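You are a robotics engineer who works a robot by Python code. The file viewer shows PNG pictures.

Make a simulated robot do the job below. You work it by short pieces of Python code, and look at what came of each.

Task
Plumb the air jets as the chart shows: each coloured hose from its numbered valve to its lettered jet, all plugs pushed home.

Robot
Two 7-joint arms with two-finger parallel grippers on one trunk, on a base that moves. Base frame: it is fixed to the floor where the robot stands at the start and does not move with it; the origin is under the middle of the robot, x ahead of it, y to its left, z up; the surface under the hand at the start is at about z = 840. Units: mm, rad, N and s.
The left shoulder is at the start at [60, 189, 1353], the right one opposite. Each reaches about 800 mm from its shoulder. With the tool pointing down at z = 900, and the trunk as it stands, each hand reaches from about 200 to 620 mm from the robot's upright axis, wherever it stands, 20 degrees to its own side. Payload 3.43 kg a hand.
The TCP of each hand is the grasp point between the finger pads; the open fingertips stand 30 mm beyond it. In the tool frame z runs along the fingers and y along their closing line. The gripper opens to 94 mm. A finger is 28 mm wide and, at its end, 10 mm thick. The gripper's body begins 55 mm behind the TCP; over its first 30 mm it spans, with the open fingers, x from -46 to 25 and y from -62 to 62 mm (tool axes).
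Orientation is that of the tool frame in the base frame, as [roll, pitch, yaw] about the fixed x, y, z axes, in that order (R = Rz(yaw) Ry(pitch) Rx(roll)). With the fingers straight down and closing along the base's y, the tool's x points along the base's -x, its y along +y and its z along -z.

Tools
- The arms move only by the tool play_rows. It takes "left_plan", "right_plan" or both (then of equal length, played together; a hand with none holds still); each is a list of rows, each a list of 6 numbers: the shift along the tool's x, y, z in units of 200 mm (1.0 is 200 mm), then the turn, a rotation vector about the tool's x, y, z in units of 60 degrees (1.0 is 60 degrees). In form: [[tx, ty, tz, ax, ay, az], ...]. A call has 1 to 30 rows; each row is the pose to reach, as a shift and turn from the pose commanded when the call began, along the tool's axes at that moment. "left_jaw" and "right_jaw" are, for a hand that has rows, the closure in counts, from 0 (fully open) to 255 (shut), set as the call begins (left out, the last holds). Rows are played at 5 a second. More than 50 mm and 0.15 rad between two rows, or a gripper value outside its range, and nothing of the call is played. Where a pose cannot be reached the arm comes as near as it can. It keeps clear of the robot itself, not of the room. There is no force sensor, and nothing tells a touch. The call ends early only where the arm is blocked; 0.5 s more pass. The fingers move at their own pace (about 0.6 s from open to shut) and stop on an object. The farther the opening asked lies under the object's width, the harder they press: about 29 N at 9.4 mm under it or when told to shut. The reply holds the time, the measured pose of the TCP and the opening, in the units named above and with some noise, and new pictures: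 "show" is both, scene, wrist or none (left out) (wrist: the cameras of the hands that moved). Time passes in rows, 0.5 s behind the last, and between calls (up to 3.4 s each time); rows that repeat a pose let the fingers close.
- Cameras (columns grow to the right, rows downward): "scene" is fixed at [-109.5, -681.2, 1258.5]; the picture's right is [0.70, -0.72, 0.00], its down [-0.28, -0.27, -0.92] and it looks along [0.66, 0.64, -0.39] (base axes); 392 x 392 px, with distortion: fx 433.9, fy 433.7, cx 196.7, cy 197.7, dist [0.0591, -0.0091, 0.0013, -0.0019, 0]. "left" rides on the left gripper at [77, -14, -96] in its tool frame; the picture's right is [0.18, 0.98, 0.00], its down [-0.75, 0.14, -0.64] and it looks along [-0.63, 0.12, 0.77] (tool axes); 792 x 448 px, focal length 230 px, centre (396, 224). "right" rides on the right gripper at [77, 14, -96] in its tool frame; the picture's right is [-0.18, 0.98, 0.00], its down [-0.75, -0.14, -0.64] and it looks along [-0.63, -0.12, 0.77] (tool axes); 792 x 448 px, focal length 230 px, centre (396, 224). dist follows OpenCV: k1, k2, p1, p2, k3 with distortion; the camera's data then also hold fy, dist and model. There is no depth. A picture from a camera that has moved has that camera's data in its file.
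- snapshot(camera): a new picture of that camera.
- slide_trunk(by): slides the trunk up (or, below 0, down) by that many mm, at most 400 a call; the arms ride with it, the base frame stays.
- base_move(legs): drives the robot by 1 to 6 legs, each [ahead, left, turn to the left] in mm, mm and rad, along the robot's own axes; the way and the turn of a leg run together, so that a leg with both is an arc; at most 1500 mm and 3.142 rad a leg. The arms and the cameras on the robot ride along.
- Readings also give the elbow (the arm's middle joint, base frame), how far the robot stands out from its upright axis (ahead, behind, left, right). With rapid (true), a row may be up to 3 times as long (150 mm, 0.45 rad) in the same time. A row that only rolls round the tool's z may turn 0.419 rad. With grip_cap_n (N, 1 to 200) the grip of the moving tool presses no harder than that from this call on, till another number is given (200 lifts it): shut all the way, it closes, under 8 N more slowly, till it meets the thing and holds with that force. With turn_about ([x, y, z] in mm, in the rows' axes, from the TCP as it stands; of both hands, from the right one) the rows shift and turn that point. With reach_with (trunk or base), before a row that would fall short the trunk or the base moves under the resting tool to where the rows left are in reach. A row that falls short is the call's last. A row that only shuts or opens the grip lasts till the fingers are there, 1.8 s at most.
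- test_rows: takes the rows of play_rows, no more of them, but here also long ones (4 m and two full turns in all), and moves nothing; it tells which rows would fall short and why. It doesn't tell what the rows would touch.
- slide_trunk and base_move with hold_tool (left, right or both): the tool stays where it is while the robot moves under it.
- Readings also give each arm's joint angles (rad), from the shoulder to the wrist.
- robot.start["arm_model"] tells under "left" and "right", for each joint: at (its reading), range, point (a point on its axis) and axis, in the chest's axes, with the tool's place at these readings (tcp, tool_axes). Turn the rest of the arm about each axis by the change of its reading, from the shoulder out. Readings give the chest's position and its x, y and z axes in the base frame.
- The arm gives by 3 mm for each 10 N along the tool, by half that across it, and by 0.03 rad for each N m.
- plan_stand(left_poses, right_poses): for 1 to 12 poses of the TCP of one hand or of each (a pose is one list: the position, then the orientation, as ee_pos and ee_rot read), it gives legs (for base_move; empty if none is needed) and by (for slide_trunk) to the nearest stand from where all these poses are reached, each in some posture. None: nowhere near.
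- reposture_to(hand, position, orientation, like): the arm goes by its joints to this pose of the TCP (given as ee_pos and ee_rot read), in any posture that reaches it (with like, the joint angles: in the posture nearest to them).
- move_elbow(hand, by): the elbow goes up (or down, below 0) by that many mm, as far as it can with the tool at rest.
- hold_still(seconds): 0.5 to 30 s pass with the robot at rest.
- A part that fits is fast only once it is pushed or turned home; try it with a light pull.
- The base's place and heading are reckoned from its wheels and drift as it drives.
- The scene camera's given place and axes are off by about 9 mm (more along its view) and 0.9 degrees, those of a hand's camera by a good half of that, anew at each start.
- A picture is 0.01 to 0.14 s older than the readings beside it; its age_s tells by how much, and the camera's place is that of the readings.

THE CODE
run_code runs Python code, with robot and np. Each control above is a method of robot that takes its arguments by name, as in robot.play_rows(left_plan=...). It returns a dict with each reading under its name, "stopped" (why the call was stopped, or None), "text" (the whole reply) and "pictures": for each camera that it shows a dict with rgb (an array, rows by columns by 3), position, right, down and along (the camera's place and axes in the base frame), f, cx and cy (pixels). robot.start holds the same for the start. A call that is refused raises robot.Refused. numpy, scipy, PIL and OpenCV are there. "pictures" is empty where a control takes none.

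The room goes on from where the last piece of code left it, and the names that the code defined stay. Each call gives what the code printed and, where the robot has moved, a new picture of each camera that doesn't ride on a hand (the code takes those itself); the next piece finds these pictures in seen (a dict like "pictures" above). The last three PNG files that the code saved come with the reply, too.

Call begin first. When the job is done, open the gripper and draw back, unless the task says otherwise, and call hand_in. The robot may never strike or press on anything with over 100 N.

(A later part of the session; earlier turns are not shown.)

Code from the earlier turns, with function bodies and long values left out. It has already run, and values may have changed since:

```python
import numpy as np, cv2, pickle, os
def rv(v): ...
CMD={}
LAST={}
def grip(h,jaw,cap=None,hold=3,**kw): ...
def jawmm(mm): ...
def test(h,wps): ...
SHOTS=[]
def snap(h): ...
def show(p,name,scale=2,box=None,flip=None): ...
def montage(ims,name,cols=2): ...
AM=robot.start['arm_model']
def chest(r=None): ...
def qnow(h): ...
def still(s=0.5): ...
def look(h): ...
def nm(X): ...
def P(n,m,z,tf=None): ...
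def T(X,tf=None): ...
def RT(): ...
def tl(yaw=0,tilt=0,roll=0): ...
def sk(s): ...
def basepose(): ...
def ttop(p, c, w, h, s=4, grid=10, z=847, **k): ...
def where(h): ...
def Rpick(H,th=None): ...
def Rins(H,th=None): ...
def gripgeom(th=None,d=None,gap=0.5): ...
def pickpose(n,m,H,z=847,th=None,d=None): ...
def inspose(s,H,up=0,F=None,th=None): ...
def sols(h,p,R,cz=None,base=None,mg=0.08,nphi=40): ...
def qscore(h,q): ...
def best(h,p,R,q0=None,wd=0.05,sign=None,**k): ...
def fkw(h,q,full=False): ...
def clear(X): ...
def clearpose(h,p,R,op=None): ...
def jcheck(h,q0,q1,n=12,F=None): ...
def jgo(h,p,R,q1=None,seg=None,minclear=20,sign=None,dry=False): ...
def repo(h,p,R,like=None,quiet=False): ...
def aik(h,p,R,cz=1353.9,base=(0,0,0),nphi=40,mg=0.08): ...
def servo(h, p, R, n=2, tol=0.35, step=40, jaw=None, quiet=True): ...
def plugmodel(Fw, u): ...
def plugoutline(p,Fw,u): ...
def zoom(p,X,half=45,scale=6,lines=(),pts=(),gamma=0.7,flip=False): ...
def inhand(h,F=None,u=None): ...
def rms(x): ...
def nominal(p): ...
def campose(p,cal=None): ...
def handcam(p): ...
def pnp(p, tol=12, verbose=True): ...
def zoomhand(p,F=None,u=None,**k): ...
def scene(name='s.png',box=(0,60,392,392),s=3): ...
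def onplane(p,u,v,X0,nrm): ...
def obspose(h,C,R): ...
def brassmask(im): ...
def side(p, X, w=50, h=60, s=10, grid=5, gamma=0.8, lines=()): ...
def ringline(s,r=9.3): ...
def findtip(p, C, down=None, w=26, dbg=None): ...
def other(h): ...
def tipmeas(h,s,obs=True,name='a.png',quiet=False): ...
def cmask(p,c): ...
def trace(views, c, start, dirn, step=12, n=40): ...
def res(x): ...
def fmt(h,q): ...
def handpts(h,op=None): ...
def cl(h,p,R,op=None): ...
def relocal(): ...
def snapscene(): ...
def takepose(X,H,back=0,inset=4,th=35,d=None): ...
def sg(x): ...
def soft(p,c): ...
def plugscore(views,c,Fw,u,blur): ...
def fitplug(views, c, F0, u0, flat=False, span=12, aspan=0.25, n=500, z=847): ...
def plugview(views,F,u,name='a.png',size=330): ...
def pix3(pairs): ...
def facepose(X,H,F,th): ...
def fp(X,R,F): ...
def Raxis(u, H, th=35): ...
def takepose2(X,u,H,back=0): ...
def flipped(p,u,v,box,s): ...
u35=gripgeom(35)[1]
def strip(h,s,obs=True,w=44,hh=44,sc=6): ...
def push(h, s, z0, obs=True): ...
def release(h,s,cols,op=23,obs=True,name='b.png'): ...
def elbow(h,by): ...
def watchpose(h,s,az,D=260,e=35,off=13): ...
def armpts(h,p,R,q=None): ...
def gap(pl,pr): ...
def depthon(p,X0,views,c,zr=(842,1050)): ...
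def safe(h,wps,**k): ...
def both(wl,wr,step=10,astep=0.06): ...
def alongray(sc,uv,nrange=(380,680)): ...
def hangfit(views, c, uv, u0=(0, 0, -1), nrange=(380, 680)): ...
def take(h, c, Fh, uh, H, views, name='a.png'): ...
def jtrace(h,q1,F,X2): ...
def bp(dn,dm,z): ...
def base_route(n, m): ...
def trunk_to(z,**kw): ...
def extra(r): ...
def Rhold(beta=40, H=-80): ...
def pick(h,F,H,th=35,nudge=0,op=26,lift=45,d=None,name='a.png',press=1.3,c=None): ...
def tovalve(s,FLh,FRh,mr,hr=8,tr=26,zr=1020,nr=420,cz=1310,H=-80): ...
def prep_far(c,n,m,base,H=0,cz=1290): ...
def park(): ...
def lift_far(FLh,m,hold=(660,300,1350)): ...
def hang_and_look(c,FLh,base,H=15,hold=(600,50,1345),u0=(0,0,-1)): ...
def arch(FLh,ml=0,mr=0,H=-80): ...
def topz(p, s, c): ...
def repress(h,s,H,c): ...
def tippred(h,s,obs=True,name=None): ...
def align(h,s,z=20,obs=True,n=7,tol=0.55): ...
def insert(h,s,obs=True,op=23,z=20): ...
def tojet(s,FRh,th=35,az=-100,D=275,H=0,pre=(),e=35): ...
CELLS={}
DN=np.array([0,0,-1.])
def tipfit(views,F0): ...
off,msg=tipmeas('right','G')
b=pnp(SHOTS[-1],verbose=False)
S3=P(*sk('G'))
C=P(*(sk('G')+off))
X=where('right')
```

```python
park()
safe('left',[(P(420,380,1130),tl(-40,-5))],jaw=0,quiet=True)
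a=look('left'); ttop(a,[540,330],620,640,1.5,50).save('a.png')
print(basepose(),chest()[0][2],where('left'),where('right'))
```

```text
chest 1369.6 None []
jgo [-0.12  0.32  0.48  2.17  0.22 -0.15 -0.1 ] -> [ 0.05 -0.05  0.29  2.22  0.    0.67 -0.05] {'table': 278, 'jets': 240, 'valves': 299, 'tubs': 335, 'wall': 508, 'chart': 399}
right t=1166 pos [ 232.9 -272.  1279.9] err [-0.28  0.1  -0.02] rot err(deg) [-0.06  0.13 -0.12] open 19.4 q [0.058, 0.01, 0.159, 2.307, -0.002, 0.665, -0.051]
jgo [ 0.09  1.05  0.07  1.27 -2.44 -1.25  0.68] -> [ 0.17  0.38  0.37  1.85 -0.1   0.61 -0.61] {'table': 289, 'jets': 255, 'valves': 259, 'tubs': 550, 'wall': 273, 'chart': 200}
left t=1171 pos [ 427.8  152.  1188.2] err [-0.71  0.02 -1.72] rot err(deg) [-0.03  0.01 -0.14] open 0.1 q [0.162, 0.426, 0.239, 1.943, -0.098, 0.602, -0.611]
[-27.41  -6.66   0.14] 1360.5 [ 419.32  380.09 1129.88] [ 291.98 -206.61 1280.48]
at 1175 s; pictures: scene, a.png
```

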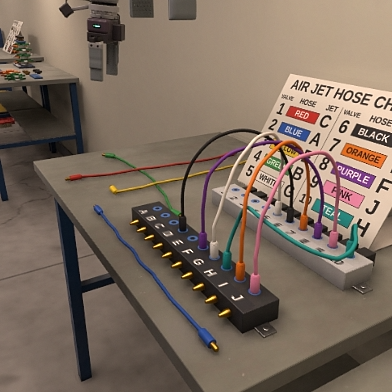

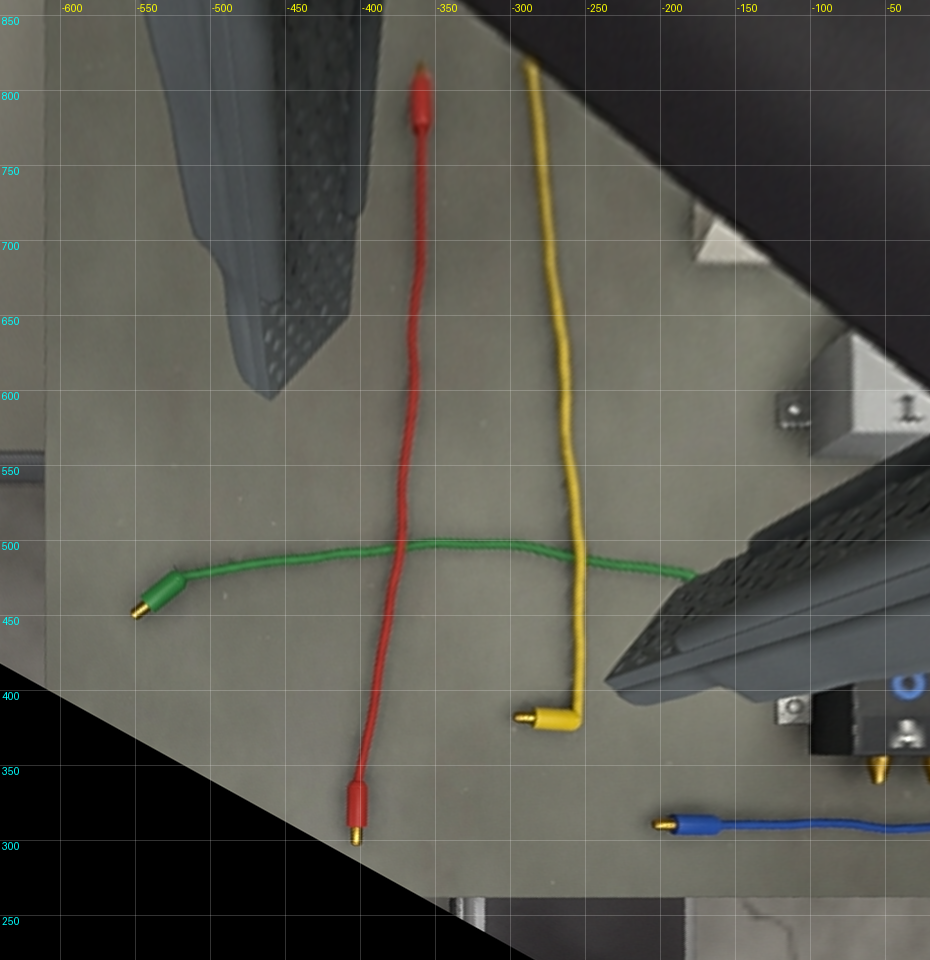

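```python
print(np.array(AM['left']['range']).T, np.array(AM['right']['range']).T)
for H in (110,125):
    p,R_=pickpose(458,541,H,d=19)
    for h,bs in (('left',[(30,100),(100,100),(100,200),(150,100),(150,250),(100,0)]),('right',[(0,280),(60,280),(120,280),(60,200),(150,250),(0,400)])):
        for b_ in bs:
            for cz in (1250,1320):
                o=[]
                for sg_ in (1,-1):
                    q=best(h,p,R_,sign=sg_,cz=cz,base=b_,wd=0)
                    if q is not None: o.append((q.round(2).tolist(),round(float(qscore(h,q)),2)))
                if o: print(H,h,b_,cz,o)
```

```text
[[-2.25 -0.31 -0.45  0.03 -2.86 -2.01 -3.  ]
 [ 2.25  2.71  1.66  2.57  2.86  0.96  3.  ]] [[-2.25 -0.31 -0.45  0.03 -2.86 -2.01 -3.  ]
 [ 2.25  2.71  1.66  2.57  2.86  0.96  3.  ]]
110 left (30, 100) 1250 [([0.14, 1.22, 0.85, 0.54, 2.08, -1.16, 2.56], 0.4)]
110 left (30, 100) 1320 [([0.14, 1.6, 0.55, 0.45, 2.08, -1.16, 2.56], 0.4)]
110 left (100, 100) 1250 [([0.16, 0.94, 1.29, 0.51, 2.0, -1.09, 2.68], 0.32)]
110 left (100, 100) 1320 [([0.16, 1.3, 1.11, 0.32, 2.0, -1.09, 2.68], 0.29)]
110 left (100, 200) 1250 [([-0.11, 0.92, 1.31, 0.5, 2.22, -1.18, 2.75], 0.26)]
110 left (100, 200) 1320 [([-0.11, 1.29, 1.13, 0.3, 2.22, -1.18, 2.75], 0.26)]
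110 left (150, 100) 1250 [([0.19, 0.79, 1.45, 0.63, 1.91, -1.03, 2.82], 0.18)]
110 left (150, 100) 1320 [([0.19, 1.16, 1.32, 0.39, 1.91, -1.03, 2.82], 0.18)]
110 left (150, 250) 1250 [([-0.28, 0.79, 1.52, 0.49, 2.34, -1.18, 2.84], 0.14)]
110 left (150, 250) 1320 [([-0.28, 1.18, 1.37, 0.25, 2.34, -1.18, 2.84], 0.16)]
110 left (100, 0) 1250 [([0.41, 1.04, 1.15, 0.48, 1.83, -1.01, 2.57], 0.4)]
110 left (100, 0) 1320 [([0.41, 1.41, 0.81, 0.51, 1.79, -0.99, 2.65], 0.35)]
110 right (60, 280) 1250 [([-0.56, 1.42, 0.59, 0.46, -1.84, -0.98, -2.32], 0.4)]
110 right (60, 280) 1320 [([-0.56, 1.97, -0.08, 0.58, -1.84, -0.98, -2.32], 0.37)]
110 right (120, 280) 1250 [([-0.64, 1.17, 0.95, 0.48, -1.69, -0.91, -2.47], 0.4)]
110 right (120, 280) 1320 [([-0.64, 1.56, 0.54, 0.57, -1.64, -0.91, -2.55], 0.4)]
110 right (60, 200) 1250 [([-0.69, 1.89, 0.01, 0.3, -1.94, -0.98, -1.98], 0.27)]
110 right (150, 250) 1250 [([-0.74, 1.17, 0.85, 0.64, 1.59, 0.86, 0.59], 0.1), ([-0.74, 1.15, 1.0, 0.46, -1.61, -0.86, -2.46], 0.4)]
110 right (150, 250) 1320 [([-0.74, 1.54, 0.6, 0.53, 1.59, 0.86, 0.59], 0.1), ([-0.74, 1.54, 0.6, 0.53, -1.55, -0.86, -2.55], 0.4)]
110 right (0, 400) 1250 [([-0.29, 1.46, 0.51, 0.51, -2.02, -1.14, -2.39], 0.4)]
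110 right (0, 400) 1320 [([-0.29, 2.03, -0.1, 0.47, -2.05, -1.17, -2.32], 0.36)]
125 left (30, 100) 1250 [([0.17, 1.5, 0.42, 0.55, 2.27, -1.34, 2.52], 0.4)]
125 left (100, 100) 1250 [([0.2, 1.12, 1.05, 0.42, 2.22, -1.24, 2.62], 0.38)]
125 left (100, 100) 1320 [([0.2, 1.51, 0.67, 0.49, 2.2, -1.2, 2.68], 0.33)]
125 left (100, 200) 1250 [([-0.04, 1.09, 1.14, 0.38, 2.4, -1.33, 2.7], 0.3)]
125 left (100, 200) 1320 [([-0.04, 1.46, 0.78, 0.42, 2.39, -1.28, 2.75], 0.25)]
125 left (150, 100) 1250 [([0.23, 0.94, 1.27, 0.52, 2.16, -1.15, 2.73], 0.27)]
125 left (150, 100) 1320 [([0.23, 1.31, 1.09, 0.33, 2.16, -1.15, 2.73], 0.27)]
125 left (150, 250) 1250 [([-0.18, 0.92, 1.42, 0.32, 2.5, -1.32, 2.8], 0.2)]
125 left (150, 250) 1320 [([-0.18, 1.3, 1.13, 0.31, 2.49, -1.27, 2.84], 0.16)]
125 left (100, 0) 1250 [([0.42, 1.29, 0.69, 0.62, 2.06, -1.15, 2.55], 0.4)]
125 left (100, 0) 1320 [([0.42, 1.69, 0.34, 0.57, 2.06, -1.15, 2.55], 0.4)]
125 right (120, 280) 1250 [([-0.62, 1.44, 0.54, 0.49, -1.98, -1.1, -2.36], 0.4)]
125 right (120, 280) 1320 [([-0.62, 1.96, 0.03, 0.4, -2.01, -1.13, -2.3], 0.37)]
125 right (150, 250) 1250 [([-0.71, 1.4, 0.62, 0.44, -1.92, -1.05, -2.34], 0.4)]
125 right (150, 250) 1320 [([-0.71, 1.91, 0.04, 0.51, -1.92, -1.05, -2.34], 0.4)]
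at 1175 s; pictures: none, as the robot has not moved
```

```python
grip('left',jawmm(36),hold=0,quiet=True)
base_route(70,140); relocal()
trunk_to(1270); print(where('left'),where('right'),qnow('left'))
p,R_=pickpose(458,541,120,d=19); q1=best('left',p+[0,0,60],R_,sign=-1); print(q1,cl('left',p,R_,30))
mn,tr=jcheck('left',qnow('left'),q1); print(mn); print(tr.round())
```

```text
base [ 73.76 146.21   0.2 ] None
TF [5.1808, 3.9608, -0.0014, -0.2592] shift [1.82 1.35 0.07] n [0, 4] rms 0.04
chest 1271.1 None []
[ 516.74  530.32 1040.9 ] [ 389.13  -58.15 1190.6 ] [ 0.43  0.76  0.19  1.59 -0.12  0.64 -1.02]
[ 0.07  0.98  1.04  0.58  2.26 -1.26  2.63] {'table': 1}
{'table': 60, 'jets': 294, 'valves': 262, 'tubs': 740, 'wall': 189, 'chart': 226}
[[ 514.  529. 1042.]
 [ 563.  512. 1026.]
 [ 606.  502. 1016.]
 [ 643.  502. 1011.]
 [ 669.  508. 1006.]
 [ 683.  520. 1002.]
 [ 684.  534.  996.]
 [ 672.  547.  987.]
 [ 647.  557.  976.]
 [ 612.  559.  963.]
 [ 569.  553.  950.]
 [ 521.  537.  938.]
 [ 472.  510.  929.]]
at 1181 s; pictures: scene
```

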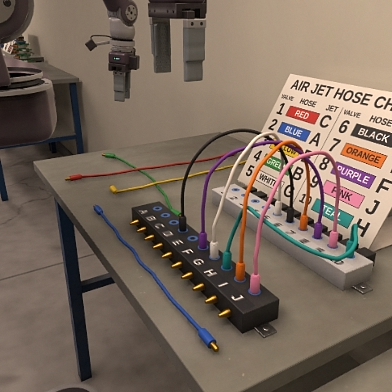

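```python
jgo('left',p+[0,0,60],R_,q1,seg=5)
a=look('left'); Fp,up=fitplug([a],'green',(458,541,847),(np.cos(np.radians(128)),np.sin(np.radians(128)),0),flat=True,span=14)
montage([ttop(a,[465,530],100,100,4.5,10),show(a,'a.png',1,(100,0,792,448))],'a.png')
```

```text
jgo [ 0.43  0.76  0.19  1.59 -0.12  0.64 -1.02] -> [ 0.07  0.98  1.04  0.58  2.26 -1.26  2.63] {'table': 60, 'jets': 294, 'valves': 262, 'tubs': 740, 'wall': 189, 'chart': 226}
left t=1188 pos [595.7 374.7 929.1] err [-0.15 -0.47 -0.07] rot err(deg) [-0.    0.02 -0.04] open 35.7 q [0.066, 0.956, 1.033, 0.602, 2.26, -1.264, 2.628]
green face [455.39 542.68 847.  ] axis [-0.63  0.78  0.  ] heading 128.8 score 2.11 [np.float32(2.11)]
at 1188 s; pictures: scene, a.png
```

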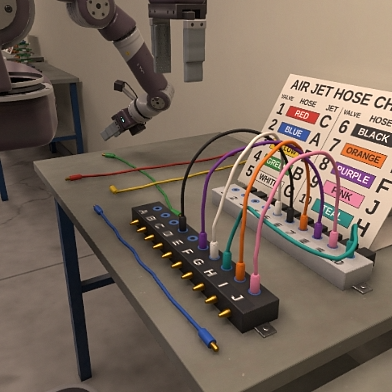

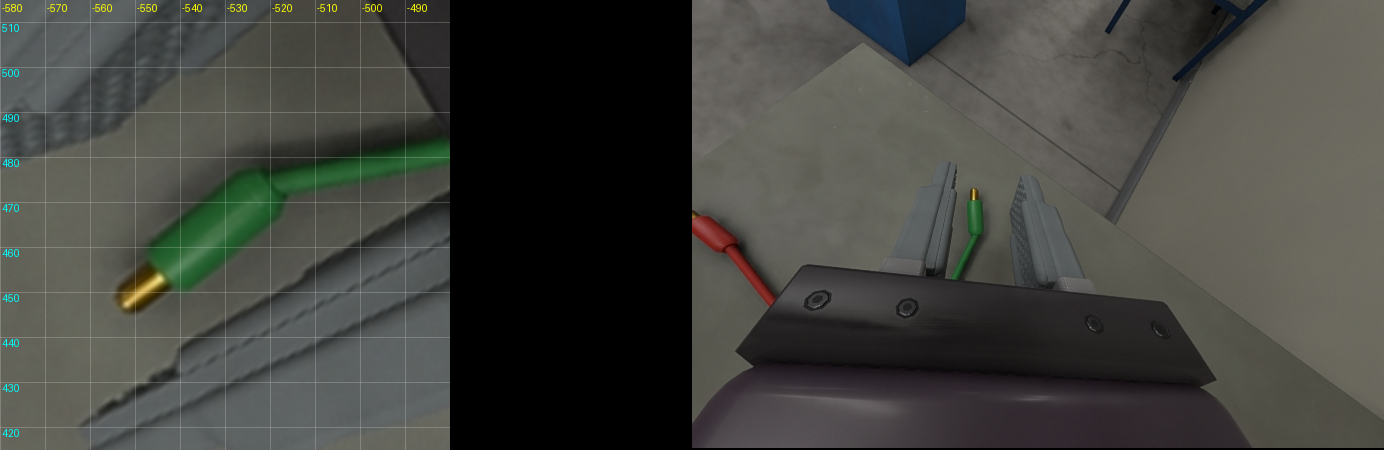

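```python
p,R_=pickpose(455.4,542.7,126,d=19); print(test('left',[(p+[0,0,24],R_),(p,R_)]))
FL=pick('left',(455.4,542.7),126,35,op=28,d=19,c='green',lift=35)
print(qnow('left'))
for X in ((455,700,900),(440,760,950),(420,800,1000)):
    print(X,test('left',[fp(X,Rpick(95,40),FL)]))
```

```text
every row is in reach
green face [455.8  543.67 847.  ] axis [-0.63  0.78  0.  ] heading 128.7 score 2.16 [np.float32(2.16)]
pick [(27.3, [0.0, -1.1, -1.8]), (12.3, [0.2, -1.5, -1.8]), (12.3, [-0.9, -0.7, 34.0])]
[ 0.1   1.14  0.91  0.51  2.32 -1.32  2.63]
(455, 700, 900) every row is in reach
(440, 760, 950) every row is in reach
(420, 800, 1000) every row is in reach
at 1197 s; pictures: scene, a.png
```

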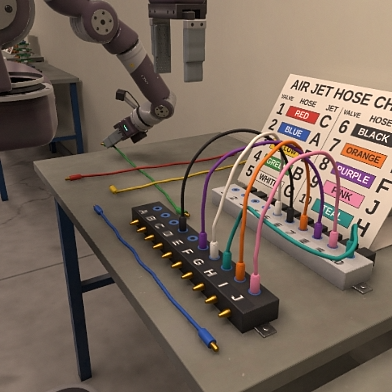

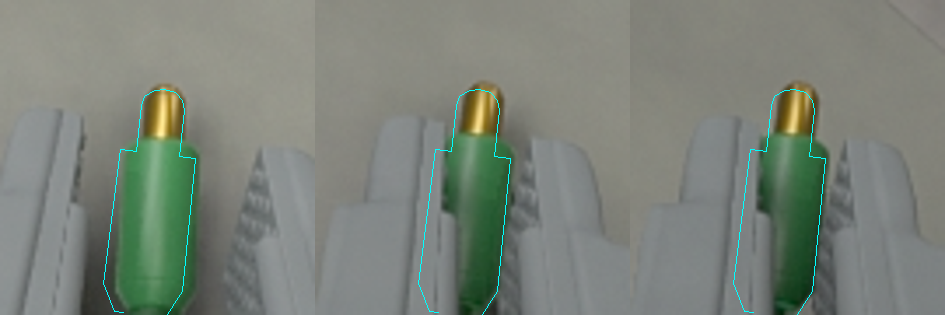

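```python
safe('left',[fp((460,620,885),Rpick(105,37),FL),fp((455,720,895),Rpick(92,38),FL)],step=12); s1=snapscene()
safe('left',[fp((440,800,930),Rpick(88,40),FL)],step=12); still(); s2=snapscene()
montage([show(s,'a.png',2.4,(0,60,260,260)) for s in (s1,s2)],'a.png')
```

```text
left t=1200 pos [622.3 549.8 918.7] err [ 0.4   0.01 -0.3 ] rot err(deg) [0.04 0.34 0.18] open 12.3 q [0.517, 0.773, 1.272, 0.656, 1.471, -0.777, 2.571]
left t=1203 pos [624.7 631.8 954.2] err [-1.15 -0.6  -0.99] rot err(deg) [-0.18  0.12  0.2 ] open 12.3 q [0.733, 0.695, 1.22, 0.682, 1.353, -0.595, 2.419]
at 1204 s; pictures: scene, a.png
```

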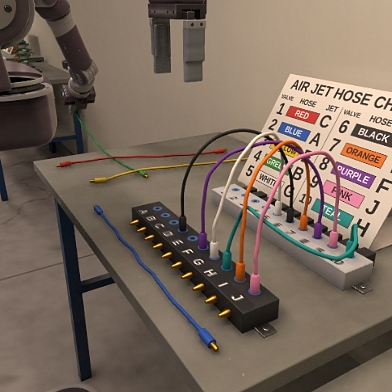

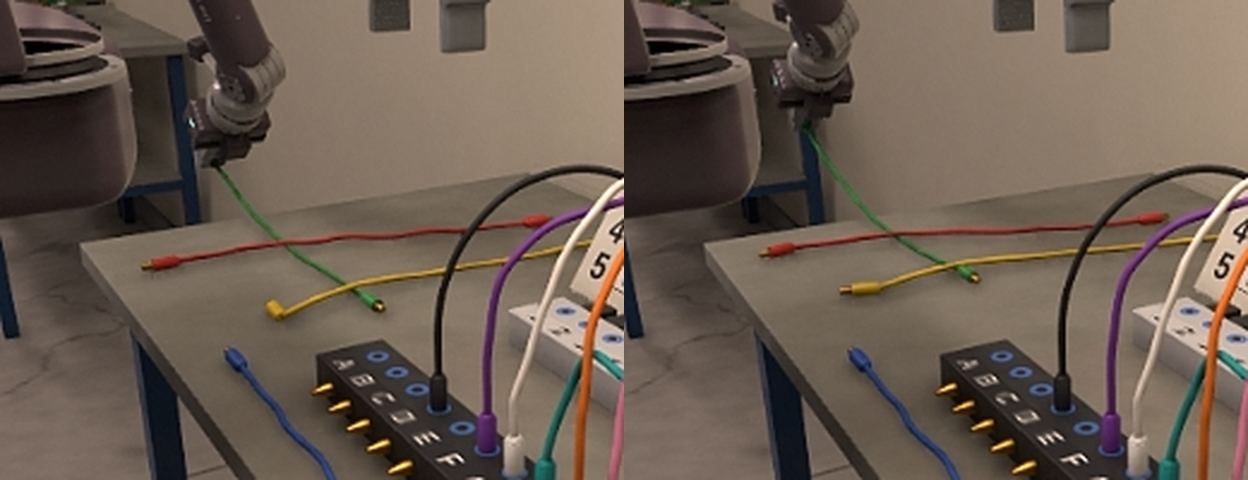

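```python
w=[fp((450,750,1040),Rpick(85,45),FL),fp((460,660,1150),Rpick(80,50),FL)]; print(test('left',w))
safe('left',w,step=12); still(); s1=snapscene()
print(test('left',[fp((480,540,1230),Rpick(60,55),FL)]))
show(s1,'a.png',3,(0,0,280,260))
```

```text
every row is in reach
left t=1213 pos [ 606.1  497.7 1179.9] err [-0.88 -0.35 -0.72] rot err(deg) [0.04 0.25 0.03] open 12.3 q [0.497, -0.052, 0.876, 1.543, 2.028, -0.597, 1.794]
every row is in reach
at 1214 s; pictures: scene, a.png
```

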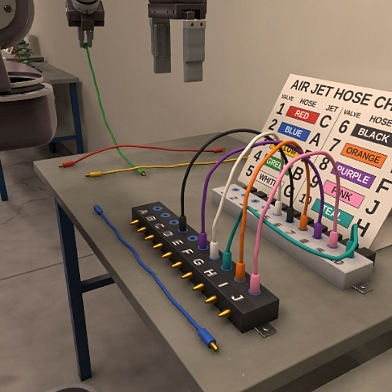

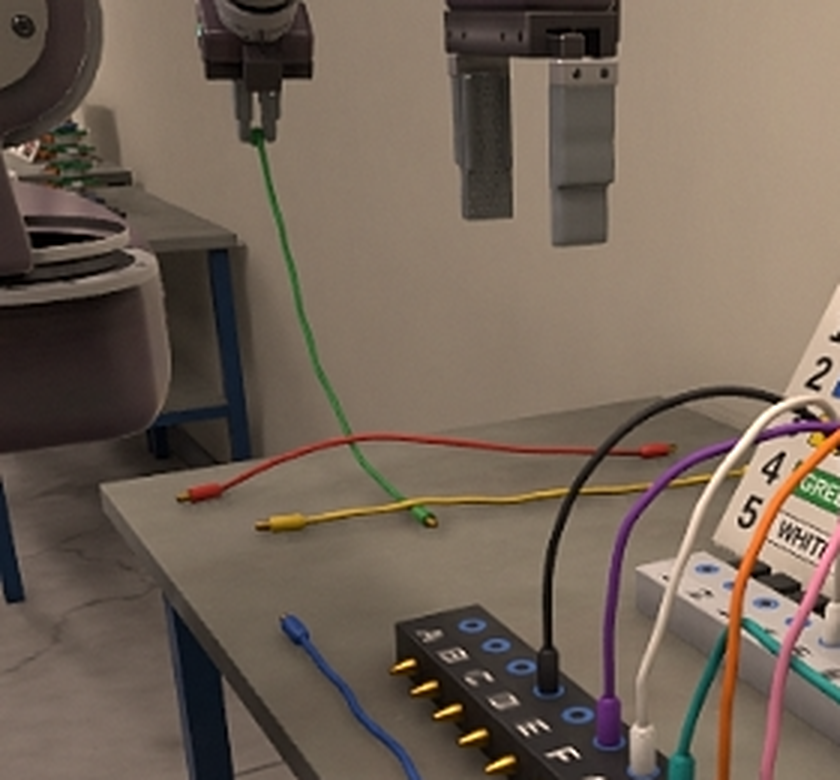

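```python
safe('left',[fp((480,540,1230),Rpick(60,55),FL)],step=12); still(); s1=snapscene()
trunk_to(1340); still(); s2=snapscene()
trunk_to(1405); still(1); s3=snapscene()
montage([show(s,'a.png',1.6,(20,0,280,260)) for s in (s1,s2,s3)],'a.png',3); print(qnow('left'),LAST['r']['left_opening'])
```

```text
left t=1220 pos [ 590.4  385.3 1264. ] err [1.04 0.73 1.01] rot err(deg) [ 0.16  0.15 -0.08] open 12.3 q [0.279, -0.164, 0.476, 1.915, 2.351, -0.597, 1.358]
chest 1339.5 None []
chest 1403.4 None []
[ 0.28 -0.17  0.48  1.91  2.36 -0.6   1.35] 12.3
at 1226 s; pictures: scene, a.png
```

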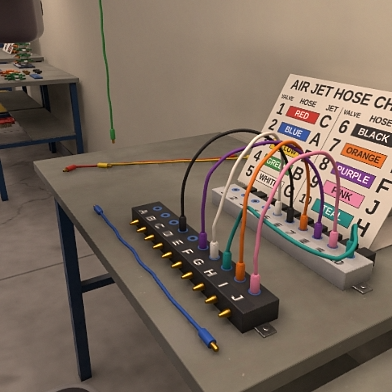

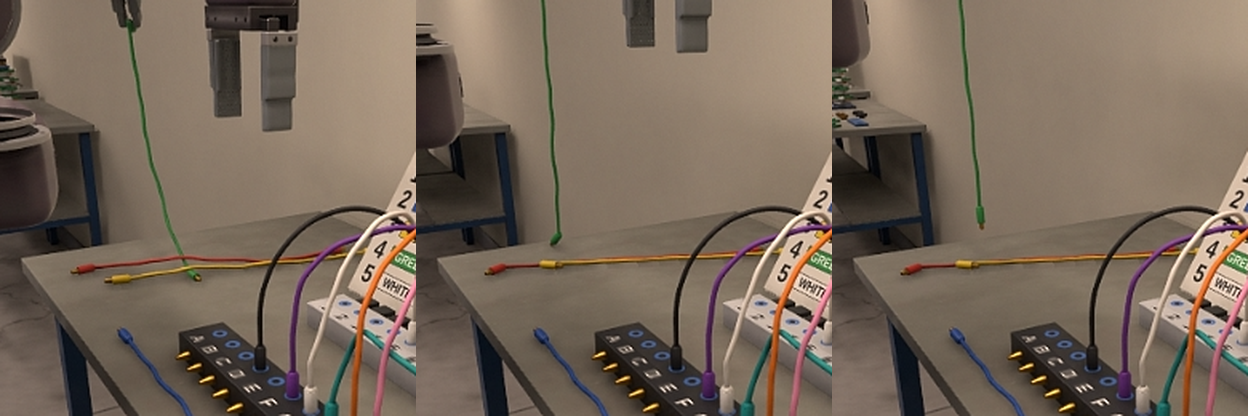

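```python
print(where('left'),where('right'))
p,R_=fp((650,400,1370),Rhold(),FL); q1=best('left',p,R_,sign=-1,wd=0.05); print(q1); jtrace('left',q1,FL,np.array([480,540,900]))
print(test('left',[fp((620,480,1370),Rpick(0,45),FL)]))
```

```text
[ 469.33  517.54 1396.9 ] [ 388.83  -57.82 1324.6 ]
[ 0.53  0.29  0.49  1.55 -1.7  -1.01 -0.07]
[ 479.  539. 1366.] d 466.0 z [ 0.29  0.5  -0.82] y [ 0.87 -0.5  -0.  ]
[ 511.  622. 1425.] d 532.0 z [ 0.35  0.77 -0.54] y [ 0.44 -0.64 -0.63]
[ 574.  652. 1498.] d 616.0 z [ 0.54  0.82 -0.19] y [-0.08 -0.18 -0.98]
[ 648.  618. 1548.] d 674.0 z [0.8  0.6  0.07] y [-0.33  0.54 -0.77]
[ 701.  537. 1543.] d 680.0 z [0.98 0.18 0.11] y [-0.16  0.98 -0.14]
[ 705.  449. 1476.] d 625.0 z [ 0.96 -0.27 -0.09] y [0.28 0.82 0.5 ]
[ 646.  399. 1370.] d 518.0 z [ 0.69 -0.56 -0.45] y [0.63 0.17 0.76]
left hand would fall short: row 2 (row 2: joint 5 at its end (1 is at the shoulder); short by 51.0 mm and 0.436 rad; another posture of the arm reaches the last pose; with reach_with the robot looks for a place from which the rows are in reach)
at 1227 s; pictures: scene
```

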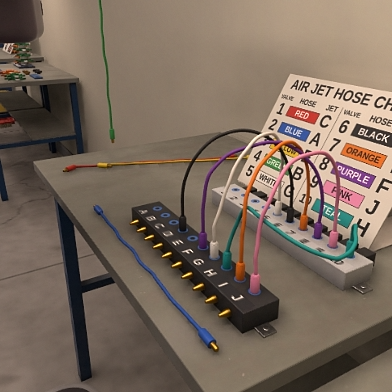

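```python
def qtrace(h,qs,F,n=4):
    q0=qnow(h)
    for q1 in qs:
        for t in np.linspace(0,1,n+1)[1:]:
            p,R=fkw(h,q0+(q1-q0)*t); Rt=RT().T@R; print(T(p+R@F).round(),'z',Rt[:,2],'-x',-Rt[:,0],'hose',-Rt@u35)
        q0=q1; print()
def qgo(h,qs,step=0.6):
    q0=qnow(h)
    for q1 in qs:
        n=int(np.ceil(np.abs(q1-q0).max()/step))
        for i in range(1,n+1):
            q=q0+(q1-q0)*i/n; pp,RR=fkw(h,q); repo(h,pp,RR,q,True)
        q0=q1; print(h,qnow(h),LAST['r'][h+'_opening'])
q=qnow('left'); A_=np.r_[0.3,0.0,0.3,1.93]
qa=np.r_[A_,0,0.82,2.8]; qb=np.r_[A_,0,0.82,-1.6]
p,R_=fp((650,400,1370),Rhold(),FL); qc=best('left',p,R_,q0=qb,sign=-1,wd=0.05); print(qc)
qtrace('left',[qa,qb,qc],FL)
```

```text
[ 0.53  0.55 -0.01  1.86 -1.66 -1.   -0.15]
[ 573.  528. 1414.] z [ 0.64  0.44 -0.62] -x [-0.43 -0.47 -0.77] hose [-0.77 -0.63  0.07]
[ 607.  452. 1412.] z [ 0.76  0.13 -0.64] -x [-0.58 -0.29 -0.76] hose [-0.96 -0.27  0.09]
[ 557.  400. 1361.] z [ 0.53 -0.1  -0.84] -x [-0.84 -0.09 -0.53] hose [-0.92  0.02  0.39]
[ 452.  434. 1321.] z [ 0.09  0.03 -1.  ] -x [-1.    0.04 -0.09] hose [-0.64 -0.    0.77]

[ 451.  432. 1320.] z [ 0.09  0.03 -1.  ] -x [-0.42  0.91 -0.01] hose [-0.31  0.5   0.81]
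[ 449.  432. 1320.] z [ 0.09  0.03 -1.  ] -x [0.61 0.78 0.08] hose [0.28 0.43 0.86]
[ 448.  435. 1320.] z [ 0.09  0.03 -1.  ] -x [ 0.98 -0.2   0.08] hose [ 0.49 -0.14  0.86]
[ 449.  436. 1320.] z [ 0.09  0.03 -1.  ] -x [ 0.27 -0.96 -0.  ] hose [ 0.08 -0.57  0.81]

[ 548.  532. 1340.] z [ 0.42  0.31 -0.85] -x [ 0.37 -0.92 -0.15] hose [-0.13 -0.78  0.61]
[ 639.  544. 1375.] z [ 0.73  0.25 -0.63] -x [ 0.28 -0.96 -0.06] hose [-0.44 -0.76  0.48]
[ 682.  484. 1387.] z [ 0.87 -0.11 -0.49] -x [-0.03 -0.99  0.16] hose [-0.73 -0.48  0.49]
[ 646.  399. 1370.] z [ 0.69 -0.56 -0.45] -x [-0.35 -0.81  0.48] hose [-0.77 -0.    0.64]
at 1227 s; pictures: none, as the robot has not moved
```

```python
qgo('left',[qa]); s1=snapscene()
qgo('left',[qb]); still(1); s2=snapscene()
jgo('left',p,R_,qc,seg=5); still(1); s3=snapscene()
montage([show(s,'a.png',1.6,(20,0,280,260)) for s in (s1,s2,s3)],'a.png',3)
```

```text
left [ 0.3   0.04  0.22  1.98 -0.    0.81  2.81] 12.3
left [ 0.3   0.02  0.25  1.96  0.    0.81 -1.61] 12.3
jgo [ 0.3   0.02  0.25  1.96  0.    0.81 -1.6 ] -> [ 0.53  0.55 -0.01  1.86 -1.66 -1.   -0.15] {'table': 492, 'jets': 558, 'valves': 569, 'tubs': 945, 'wall': 234, 'chart': 394}
left t=1250 pos [ 712.3  252.5 1390. ] err [-0.58 -0.2   0.1 ] rot err(deg) [ 0.12 -0.03 -0.05] open 12.3 q [0.525, 0.565, -0.024, 1.869, -1.651, -0.995, -0.171]
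at 1251 s; pictures: scene, a.png
```

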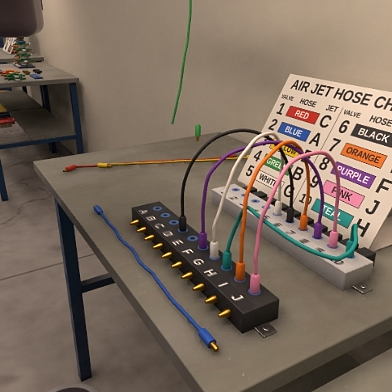

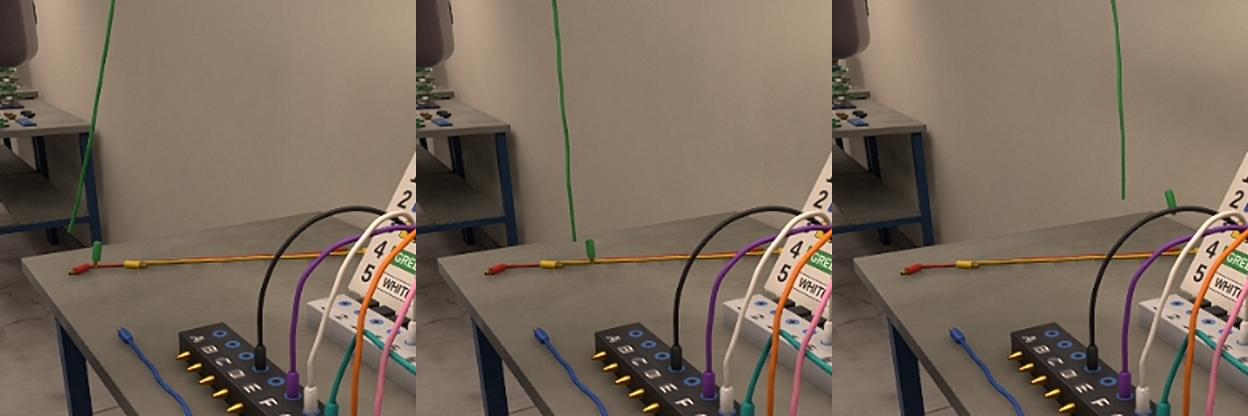

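```python
ss=[]
for i in range(4):
    still(1.5); ss.append(snapscene()); print(ss[-1].get('age_s'))
montage([show(s,'a.png',2.4,(130,40,250,180)) for s in ss],'a.png',4)
```

```text
0.107
0.125
0.11
0.128
at 1262 s; pictures: scene, a.png
```

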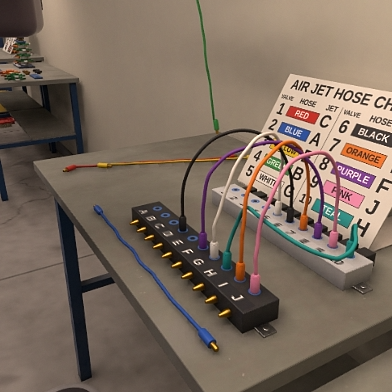

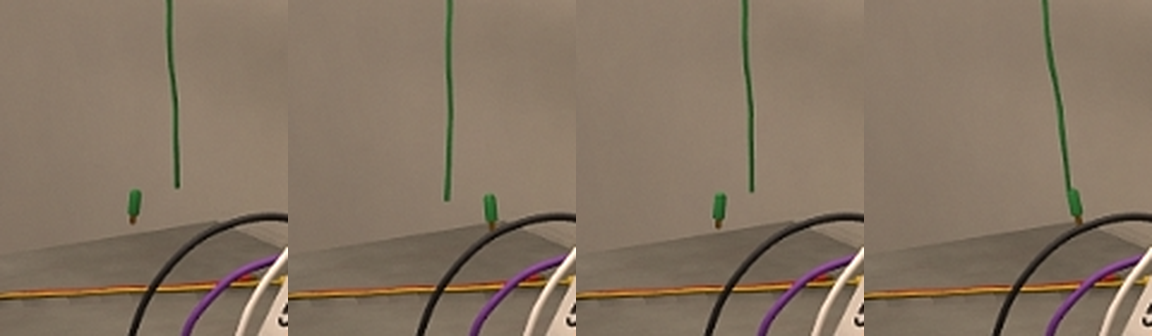

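```python
safe('left',[fp((640,270,1340),Rhold(),FL),fp((640,260,1222),Rhold(),FL)],step=10,quiet=True); still(2); s1=snapscene()
safe('left',[fp((640,260,1345),Rhold(),FL)],step=5,quiet=True); still(1); s2=snapscene(); still(0.8); s3=snapscene()
montage([show(s,'a.png',2,(100,40,280,230)) for s in (s1,s2,s3)],'a.png',3)
```

```text
at 1281 s; pictures: scene, a.png
```

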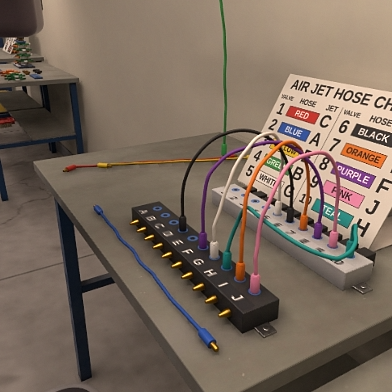

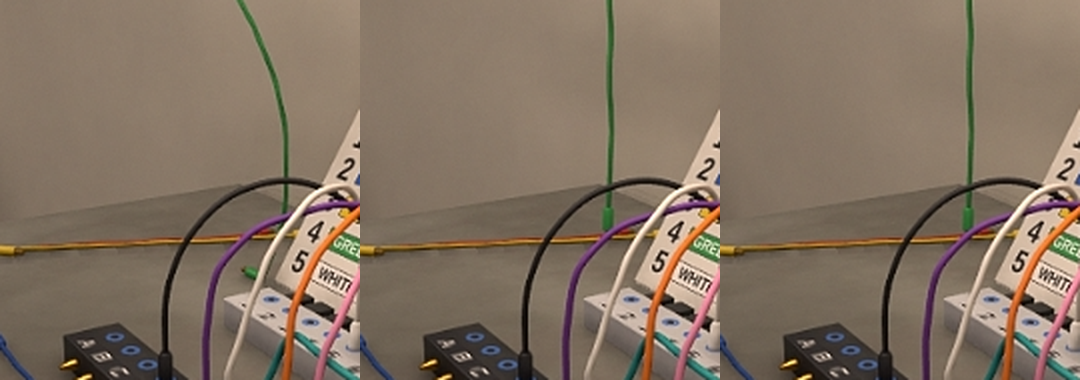

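```python
a=look('left'); b=snap('right'); print(alongray(s3,(224,153),(480,760))[::16].round())
show(a,'a.png',1.3); show(b,'b.png',1.3); print(where('left'),where('right'))
```

```text
[[ 481.  -60. 1021.]
 [ 493.  -41. 1014.]
 [ 506.  -23. 1006.]
 [ 519.   -4.  999.]
 [ 532.   15.  992.]
 [ 545.   34.  984.]
 [ 558.   53.  977.]
 [ 571.   72.  969.]
 [ 584.   90.  962.]
 [ 596.  109.  954.]
 [ 609.  128.  947.]
 [ 622.  147.  939.]
 [ 635.  166.  932.]
 [ 648.  185.  925.]
 [ 661.  204.  917.]
 [ 674.  222.  910.]
 [ 686.  241.  902.]
 [ 699.  260.  895.]
 [ 712.  279.  887.]
 [ 725.  298.  880.]
 [ 738.  317.  872.]
 [ 751.  335.  865.]]
[ 610.11  281.65 1365.  ] [ 388.61  -57.36 1322.9 ]
at 1281 s; pictures: scene, a.png, b.png
```

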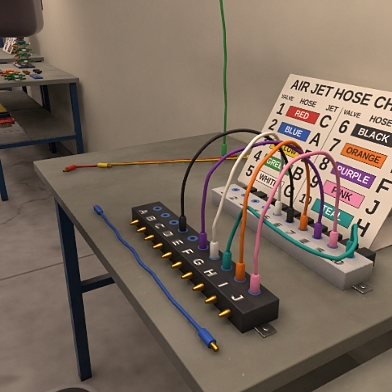

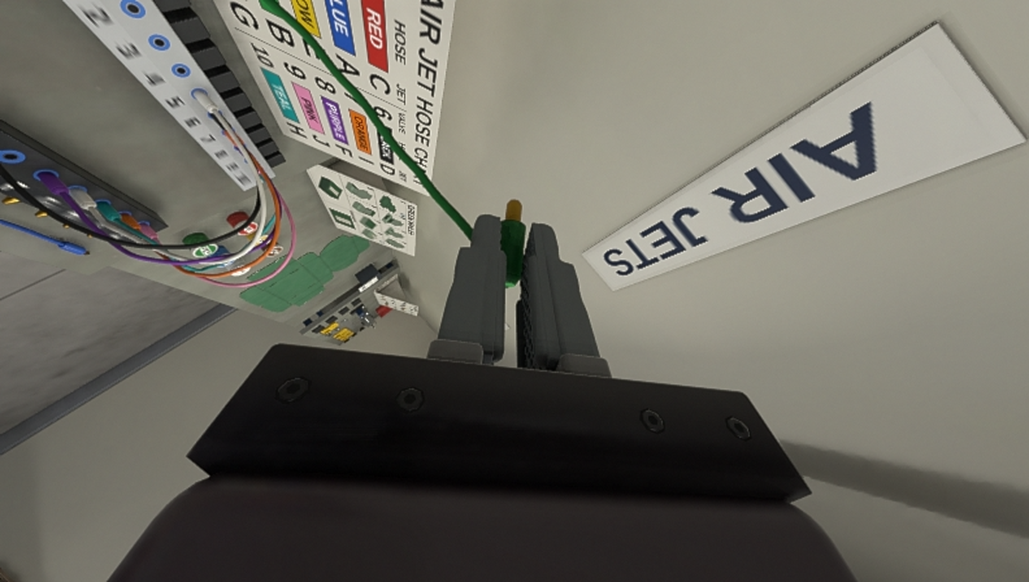

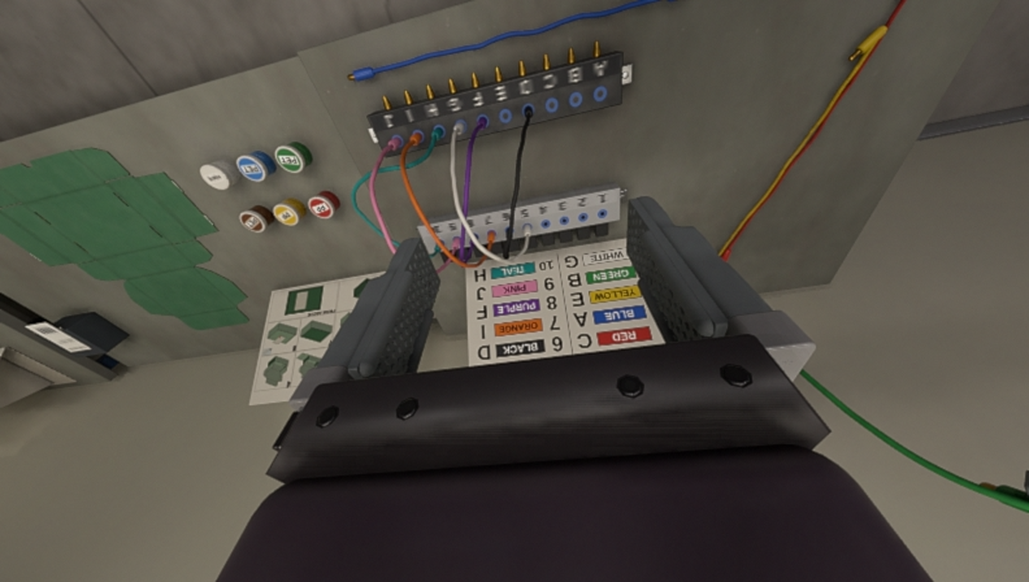

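```python
safe('left',[fp((640,260,1300),Rhold(),FL)],step=6,quiet=True)
for C,yaw,tilt in (((400,60,1380),40,45),((400,40,1350),42,50),((420,60,1400),42,40)):
    p,R_=obspose('right',C,tl(yaw,tilt)); print(T(p).round(),test('right',[(p,R_)])[:150],best('right',p,R_))
```

```text
[ 504.  128. 1366.] every row is in reach [-0.29  0.07  0.21  2.25 -1.14 -0.31  0.82]
[ 502.  112. 1347.] every row is in reach [-0.19  0.06  0.34  2.27 -0.93 -0.51  0.5 ]
[ 520.  130. 1375.] every row is in reach [-0.28  0.05  0.29  2.06  1.26  0.3  -1.6 ]
at 1283 s; pictures: scene
```

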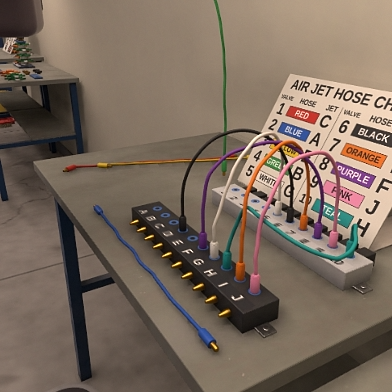

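```python
p,R_=obspose('right',(380,20,1340),tl(35,45)); safe('right',[(p,R_)],step=25)
b=look('right'); X=CMD['left'][0]
montage([zoom(b,X,60,5,flip=True,gamma=0.6),show(b,'a.png',1,(100,0,700,448),flip=1)],'a.png')
```

```text
right t=1286 pos [ 497.2  -44.5 1326.2] err [-0.83  1.18  0.24] rot err(deg) [-0.15  0.09 -0.05] open 94.1 q [-0.164, -0.332, 0.89, 1.993, 2.007, 0.335, -2.353]
at 1286 s; pictures: scene, a.png
```

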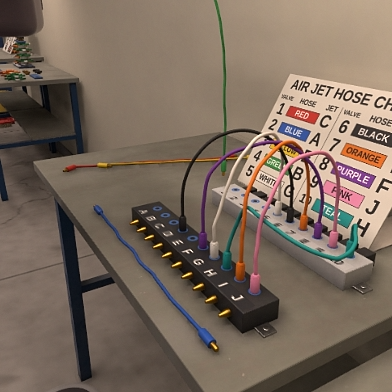

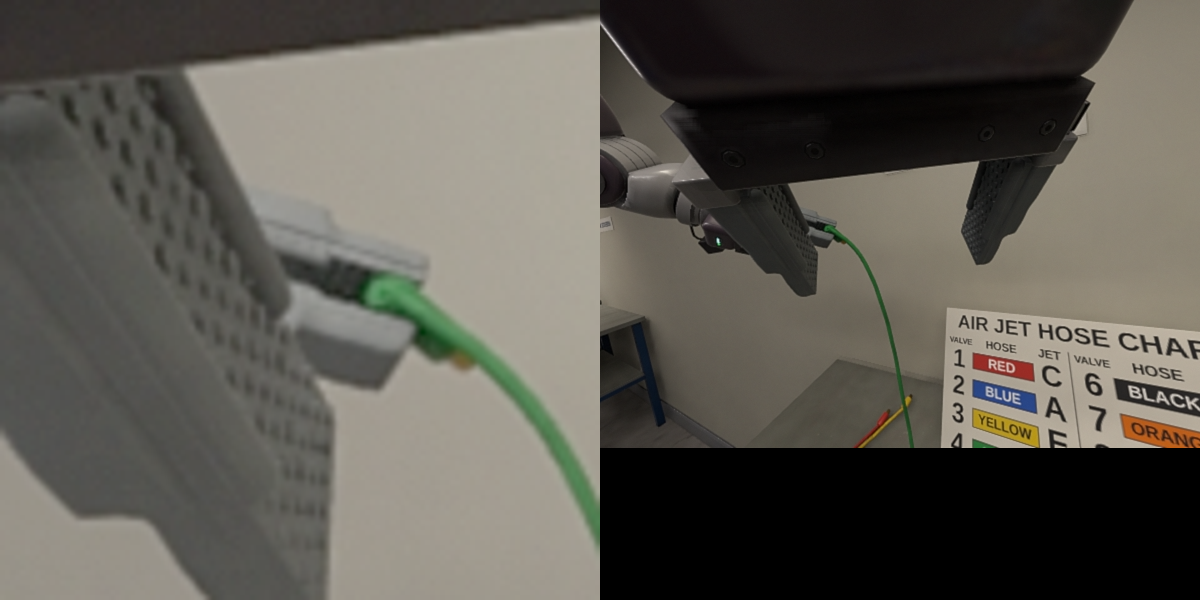

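```python
R0=Rhold(); X=(640,260,1345)
Rr=R0@rv([0,0,np.radians(-115)]); Rr2=R0@rv([0,0,np.radians(115)]); print((RT().T@Rr)[:,0],(RT().T@Rr2)[:,0])
Rr=Rr if (RT().T@Rr)[2,0]>(RT().T@Rr2)[2,0] else Rr2
safe('left',[fp(X,R0,FL)],step=8,quiet=True)
safe('left',[fp(X,Rr,FL)],astep=0.06); still(1); b1=snap('right'); s1=snapscene()
safe('left',[fp(X,R0,FL)],astep=0.04); still(1); b2=snap('right'); s2=snapscene()
montage([show(b,'a.png',1.3,(330,0,700,330),flip=1) for b in (b1,b2)]+[show(s,'a.png',2,(80,0,320,215)) for s in (s1,s2)],'a.png')
```

```text
[-0.72 -0.5  -0.48] [ 0.43 -0.18  0.89]
left t=1295 pos [ 667.7  121.2 1361.5] err [-0.03 -0.91 -0.37] rot err(deg) [0.08 0.21 0.13] open 12.3 q [0.187, 0.281, 0.396, 1.901, -1.232, -0.813, -2.412]
left t=1308 pos [ 667.1  119.1 1364.5] err [-0.23 -0.84 -0.4 ] rot err(deg) [ 0.03 -0.14 -0.08] open 12.3 q [0.182, 0.386, 0.192, 2.025, -1.203, -0.822, -0.447]
at 1309 s; pictures: scene, a.png
```

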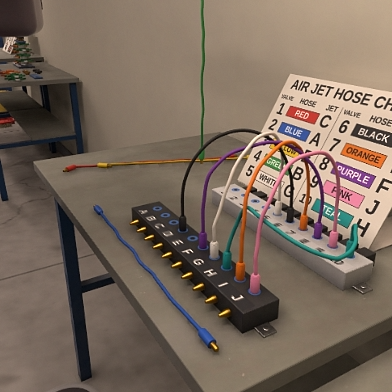

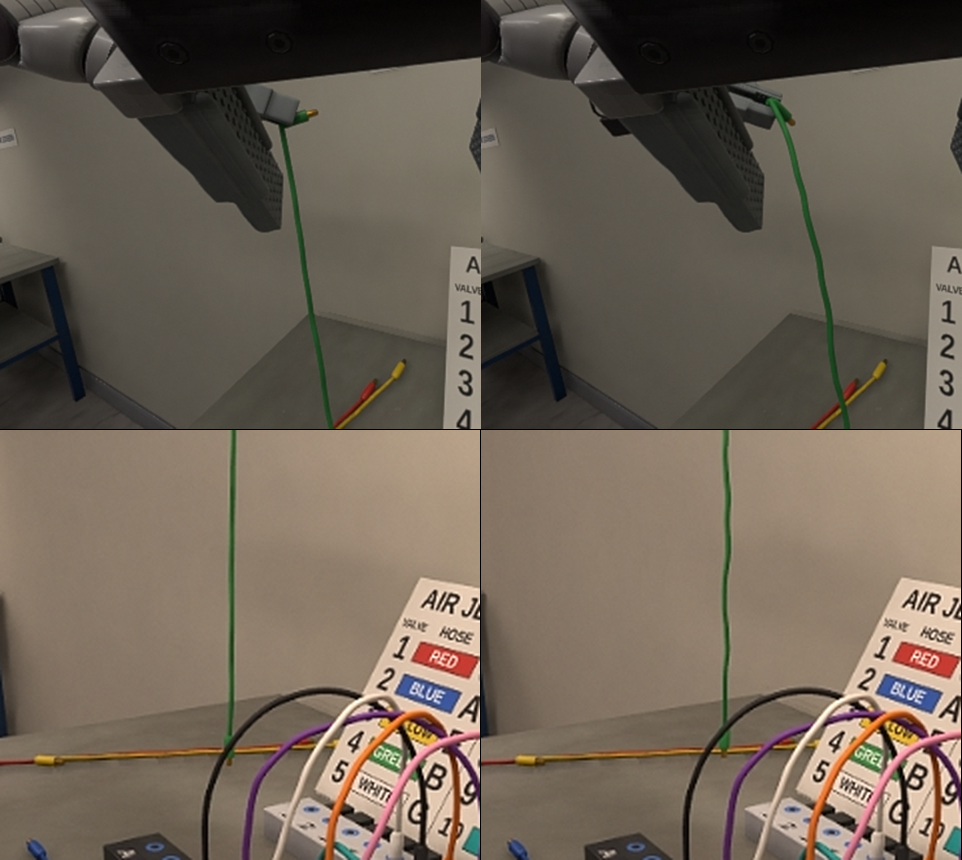

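```python
safe('left',[fp((620,260,1425),Rhold(),FL)],step=6,quiet=True)
jgo('right',bp(330,-170,1280),tl(0,0),sign=1)
base_route(30,60); relocal(); print(where('left'),where('right'))
for X in ((530,130,1425),(510,120,1425),(550,140,1425)): print(X,test('left',[fp(X,Rhold(),FL)])[:200])
scene(box=(100,0,392,330),s=2)
```

```text
jgo [-0.17 -0.33  0.89  1.99  2.01  0.34 -2.35] -> [-0.06  0.02  0.41  2.17  0.    0.54  0.07] {'table': 402, 'jets': 364, 'valves': 384, 'tubs': 496, 'wall': 369, 'chart': 346}
right t=1317 pos [ 388.1 -125.  1280.1] err [ 0.5  -1.19  0.1 ] rot err(deg) [-0.15  0.22 -0.36] open 94.1 q [-0.063, 0.063, 0.335, 2.208, -0.002, 0.538, 0.073]
base [26.51 58.9   0.01] None
TF [5.3467, 3.4214, -0.0022, -0.2609] shift [-0.14 -1.26 -0.  ] n [0, 4] rms 0.07
[ 546.46  200.4  1445.6 ] [ 359.59 -108.45 1278.6 ]
(530, 130, 1425) every row is in reach
(510, 120, 1425) every row is in reach
(550, 140, 1425) every row is in reach
at 1322 s; pictures: scene, s.png
```

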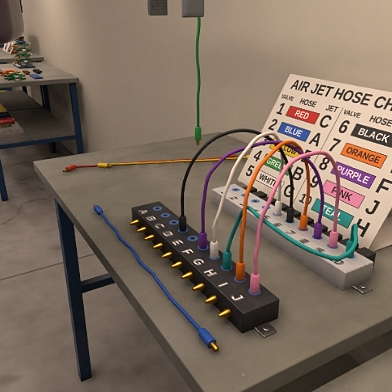

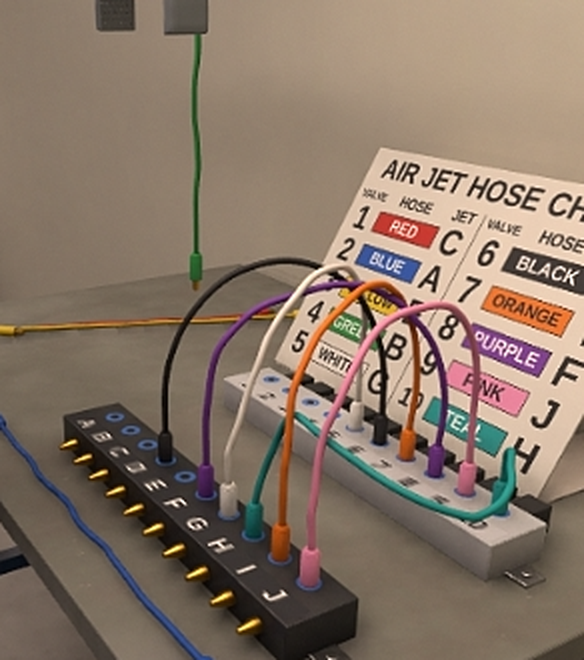

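```python
def hang_and_look2(c,FLh,hold,X0,H=15):
    safe('left',[fp(hold,Rhold(),FLh)],step=6,quiet=True)
    grip('right',jawmm(70),hold=0,quiet=True); X0=np.array(X0,float)
    p,R_=takepose2(X0,(0,0,-1),H,105); q1=best('right',p,R_,q0=np.array([-.6,.8,.6,1.8,0.3,-.8,0]),sign=-1,wd=0.1)
    safe('right',[(P(365,X0[1]-70,1230),tl(10,0))],quiet=True); print(jcheck('right',qnow('right'),q1)[1][::2].round()); jgo('right',p,R_,q1)
    still(2); a=pnp(snap('right'),verbose=False); sc=snapscene()
    Fh,uh=fitplug([a,sc],c,X0,(0,0,-1),span=25,aspan=0.2,n=3000)
    montage(plugview([a,sc],Fh,uh,None,300)+[show(sc,'a.png',1.25,(60,20,300,260)),show(a,'a.png',1,(250,60,550,360),flip=1)],'a.png',4)
    return Fh,uh,[a,sc]
sc=snapscene(); X=alongray(sc,(198,139.5)); print(X[np.abs(X[:,0]-555).argmin()])
Fh,uh,V=hang_and_look2('green',FL,(530,135,1425),(510,105,972))
```

```text
[555.25 158.13 980.26]
[[ 365.   36. 1231.]
 [ 379.   62. 1187.]
 [ 389.   80. 1145.]
 [ 395.   91. 1105.]
 [ 398.   93. 1067.]
 [ 396.   88. 1034.]
 [ 391.   76. 1007.]]
jgo [-0.53  0.29  0.38  2.01 -0.    0.46  0.36] -> [-0.73  1.03  0.61  1.77  0.35 -0.85  0.15] {'table': 135, 'jets': 97, 'valves': 167, 'tubs': 449, 'wall': 465, 'chart': 301}
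right t=1330 pos [ 401.7  -27.2 1008.2] err [-0.3  -0.42  0.16] rot err(deg) [ 0.26  0.11 -0.08] open 69.8 q [-0.721, 1.011, 0.654, 1.737, 0.344, -0.85, 0.161]
green face [485.89  78.91 991.91] axis [-0.04 -0.06 -1.  ] heading -122.9 score 2.39 [np.float32(1.43), np.float32(0.96)]
at 1333 s; pictures: scene, a.png
```

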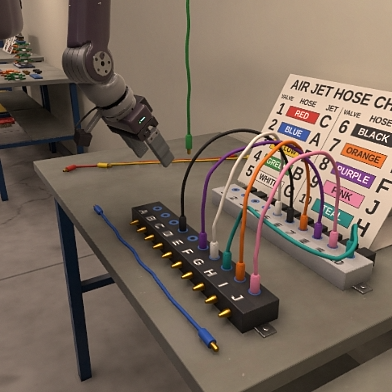

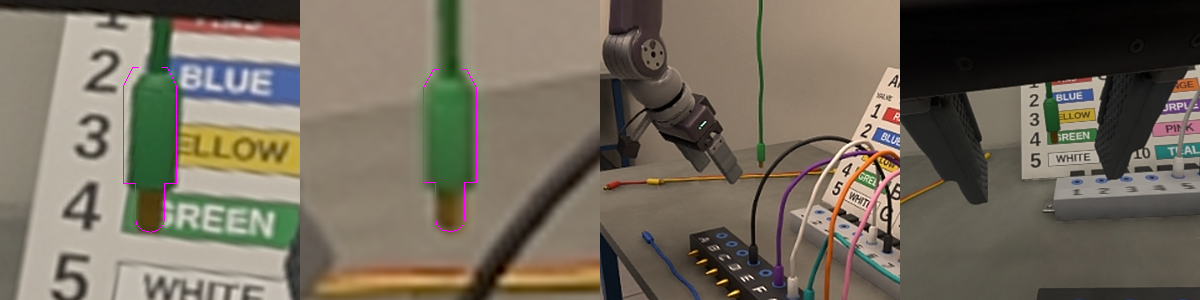

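```python
ss=[]
for i in range(3):
    still(0.8); ss.append(snapscene())
a=pnp(snap('right'),verbose=False)
safe('right',[takepose2(Fh,DN,22,70)],step=12,quiet=True); b=pnp(look('right'),verbose=False); sc=snapscene()
F2,u2=fitplug([a,b,sc],'green',Fh,DN,span=8,aspan=0.05,n=600)
montage(plugview([a,b,sc],F2,DN,None,280)+plugview(ss,F2,DN,None,280),'a.png',3)
```

```text
green face [486.1   78.9  992.01] axis [-0.06 -0.06 -1.  ] heading -136.8 score 4.09 [np.float32(1.46), np.float32(1.68), np.float32(0.95)]
at 1337 s; pictures: scene, a.png
```

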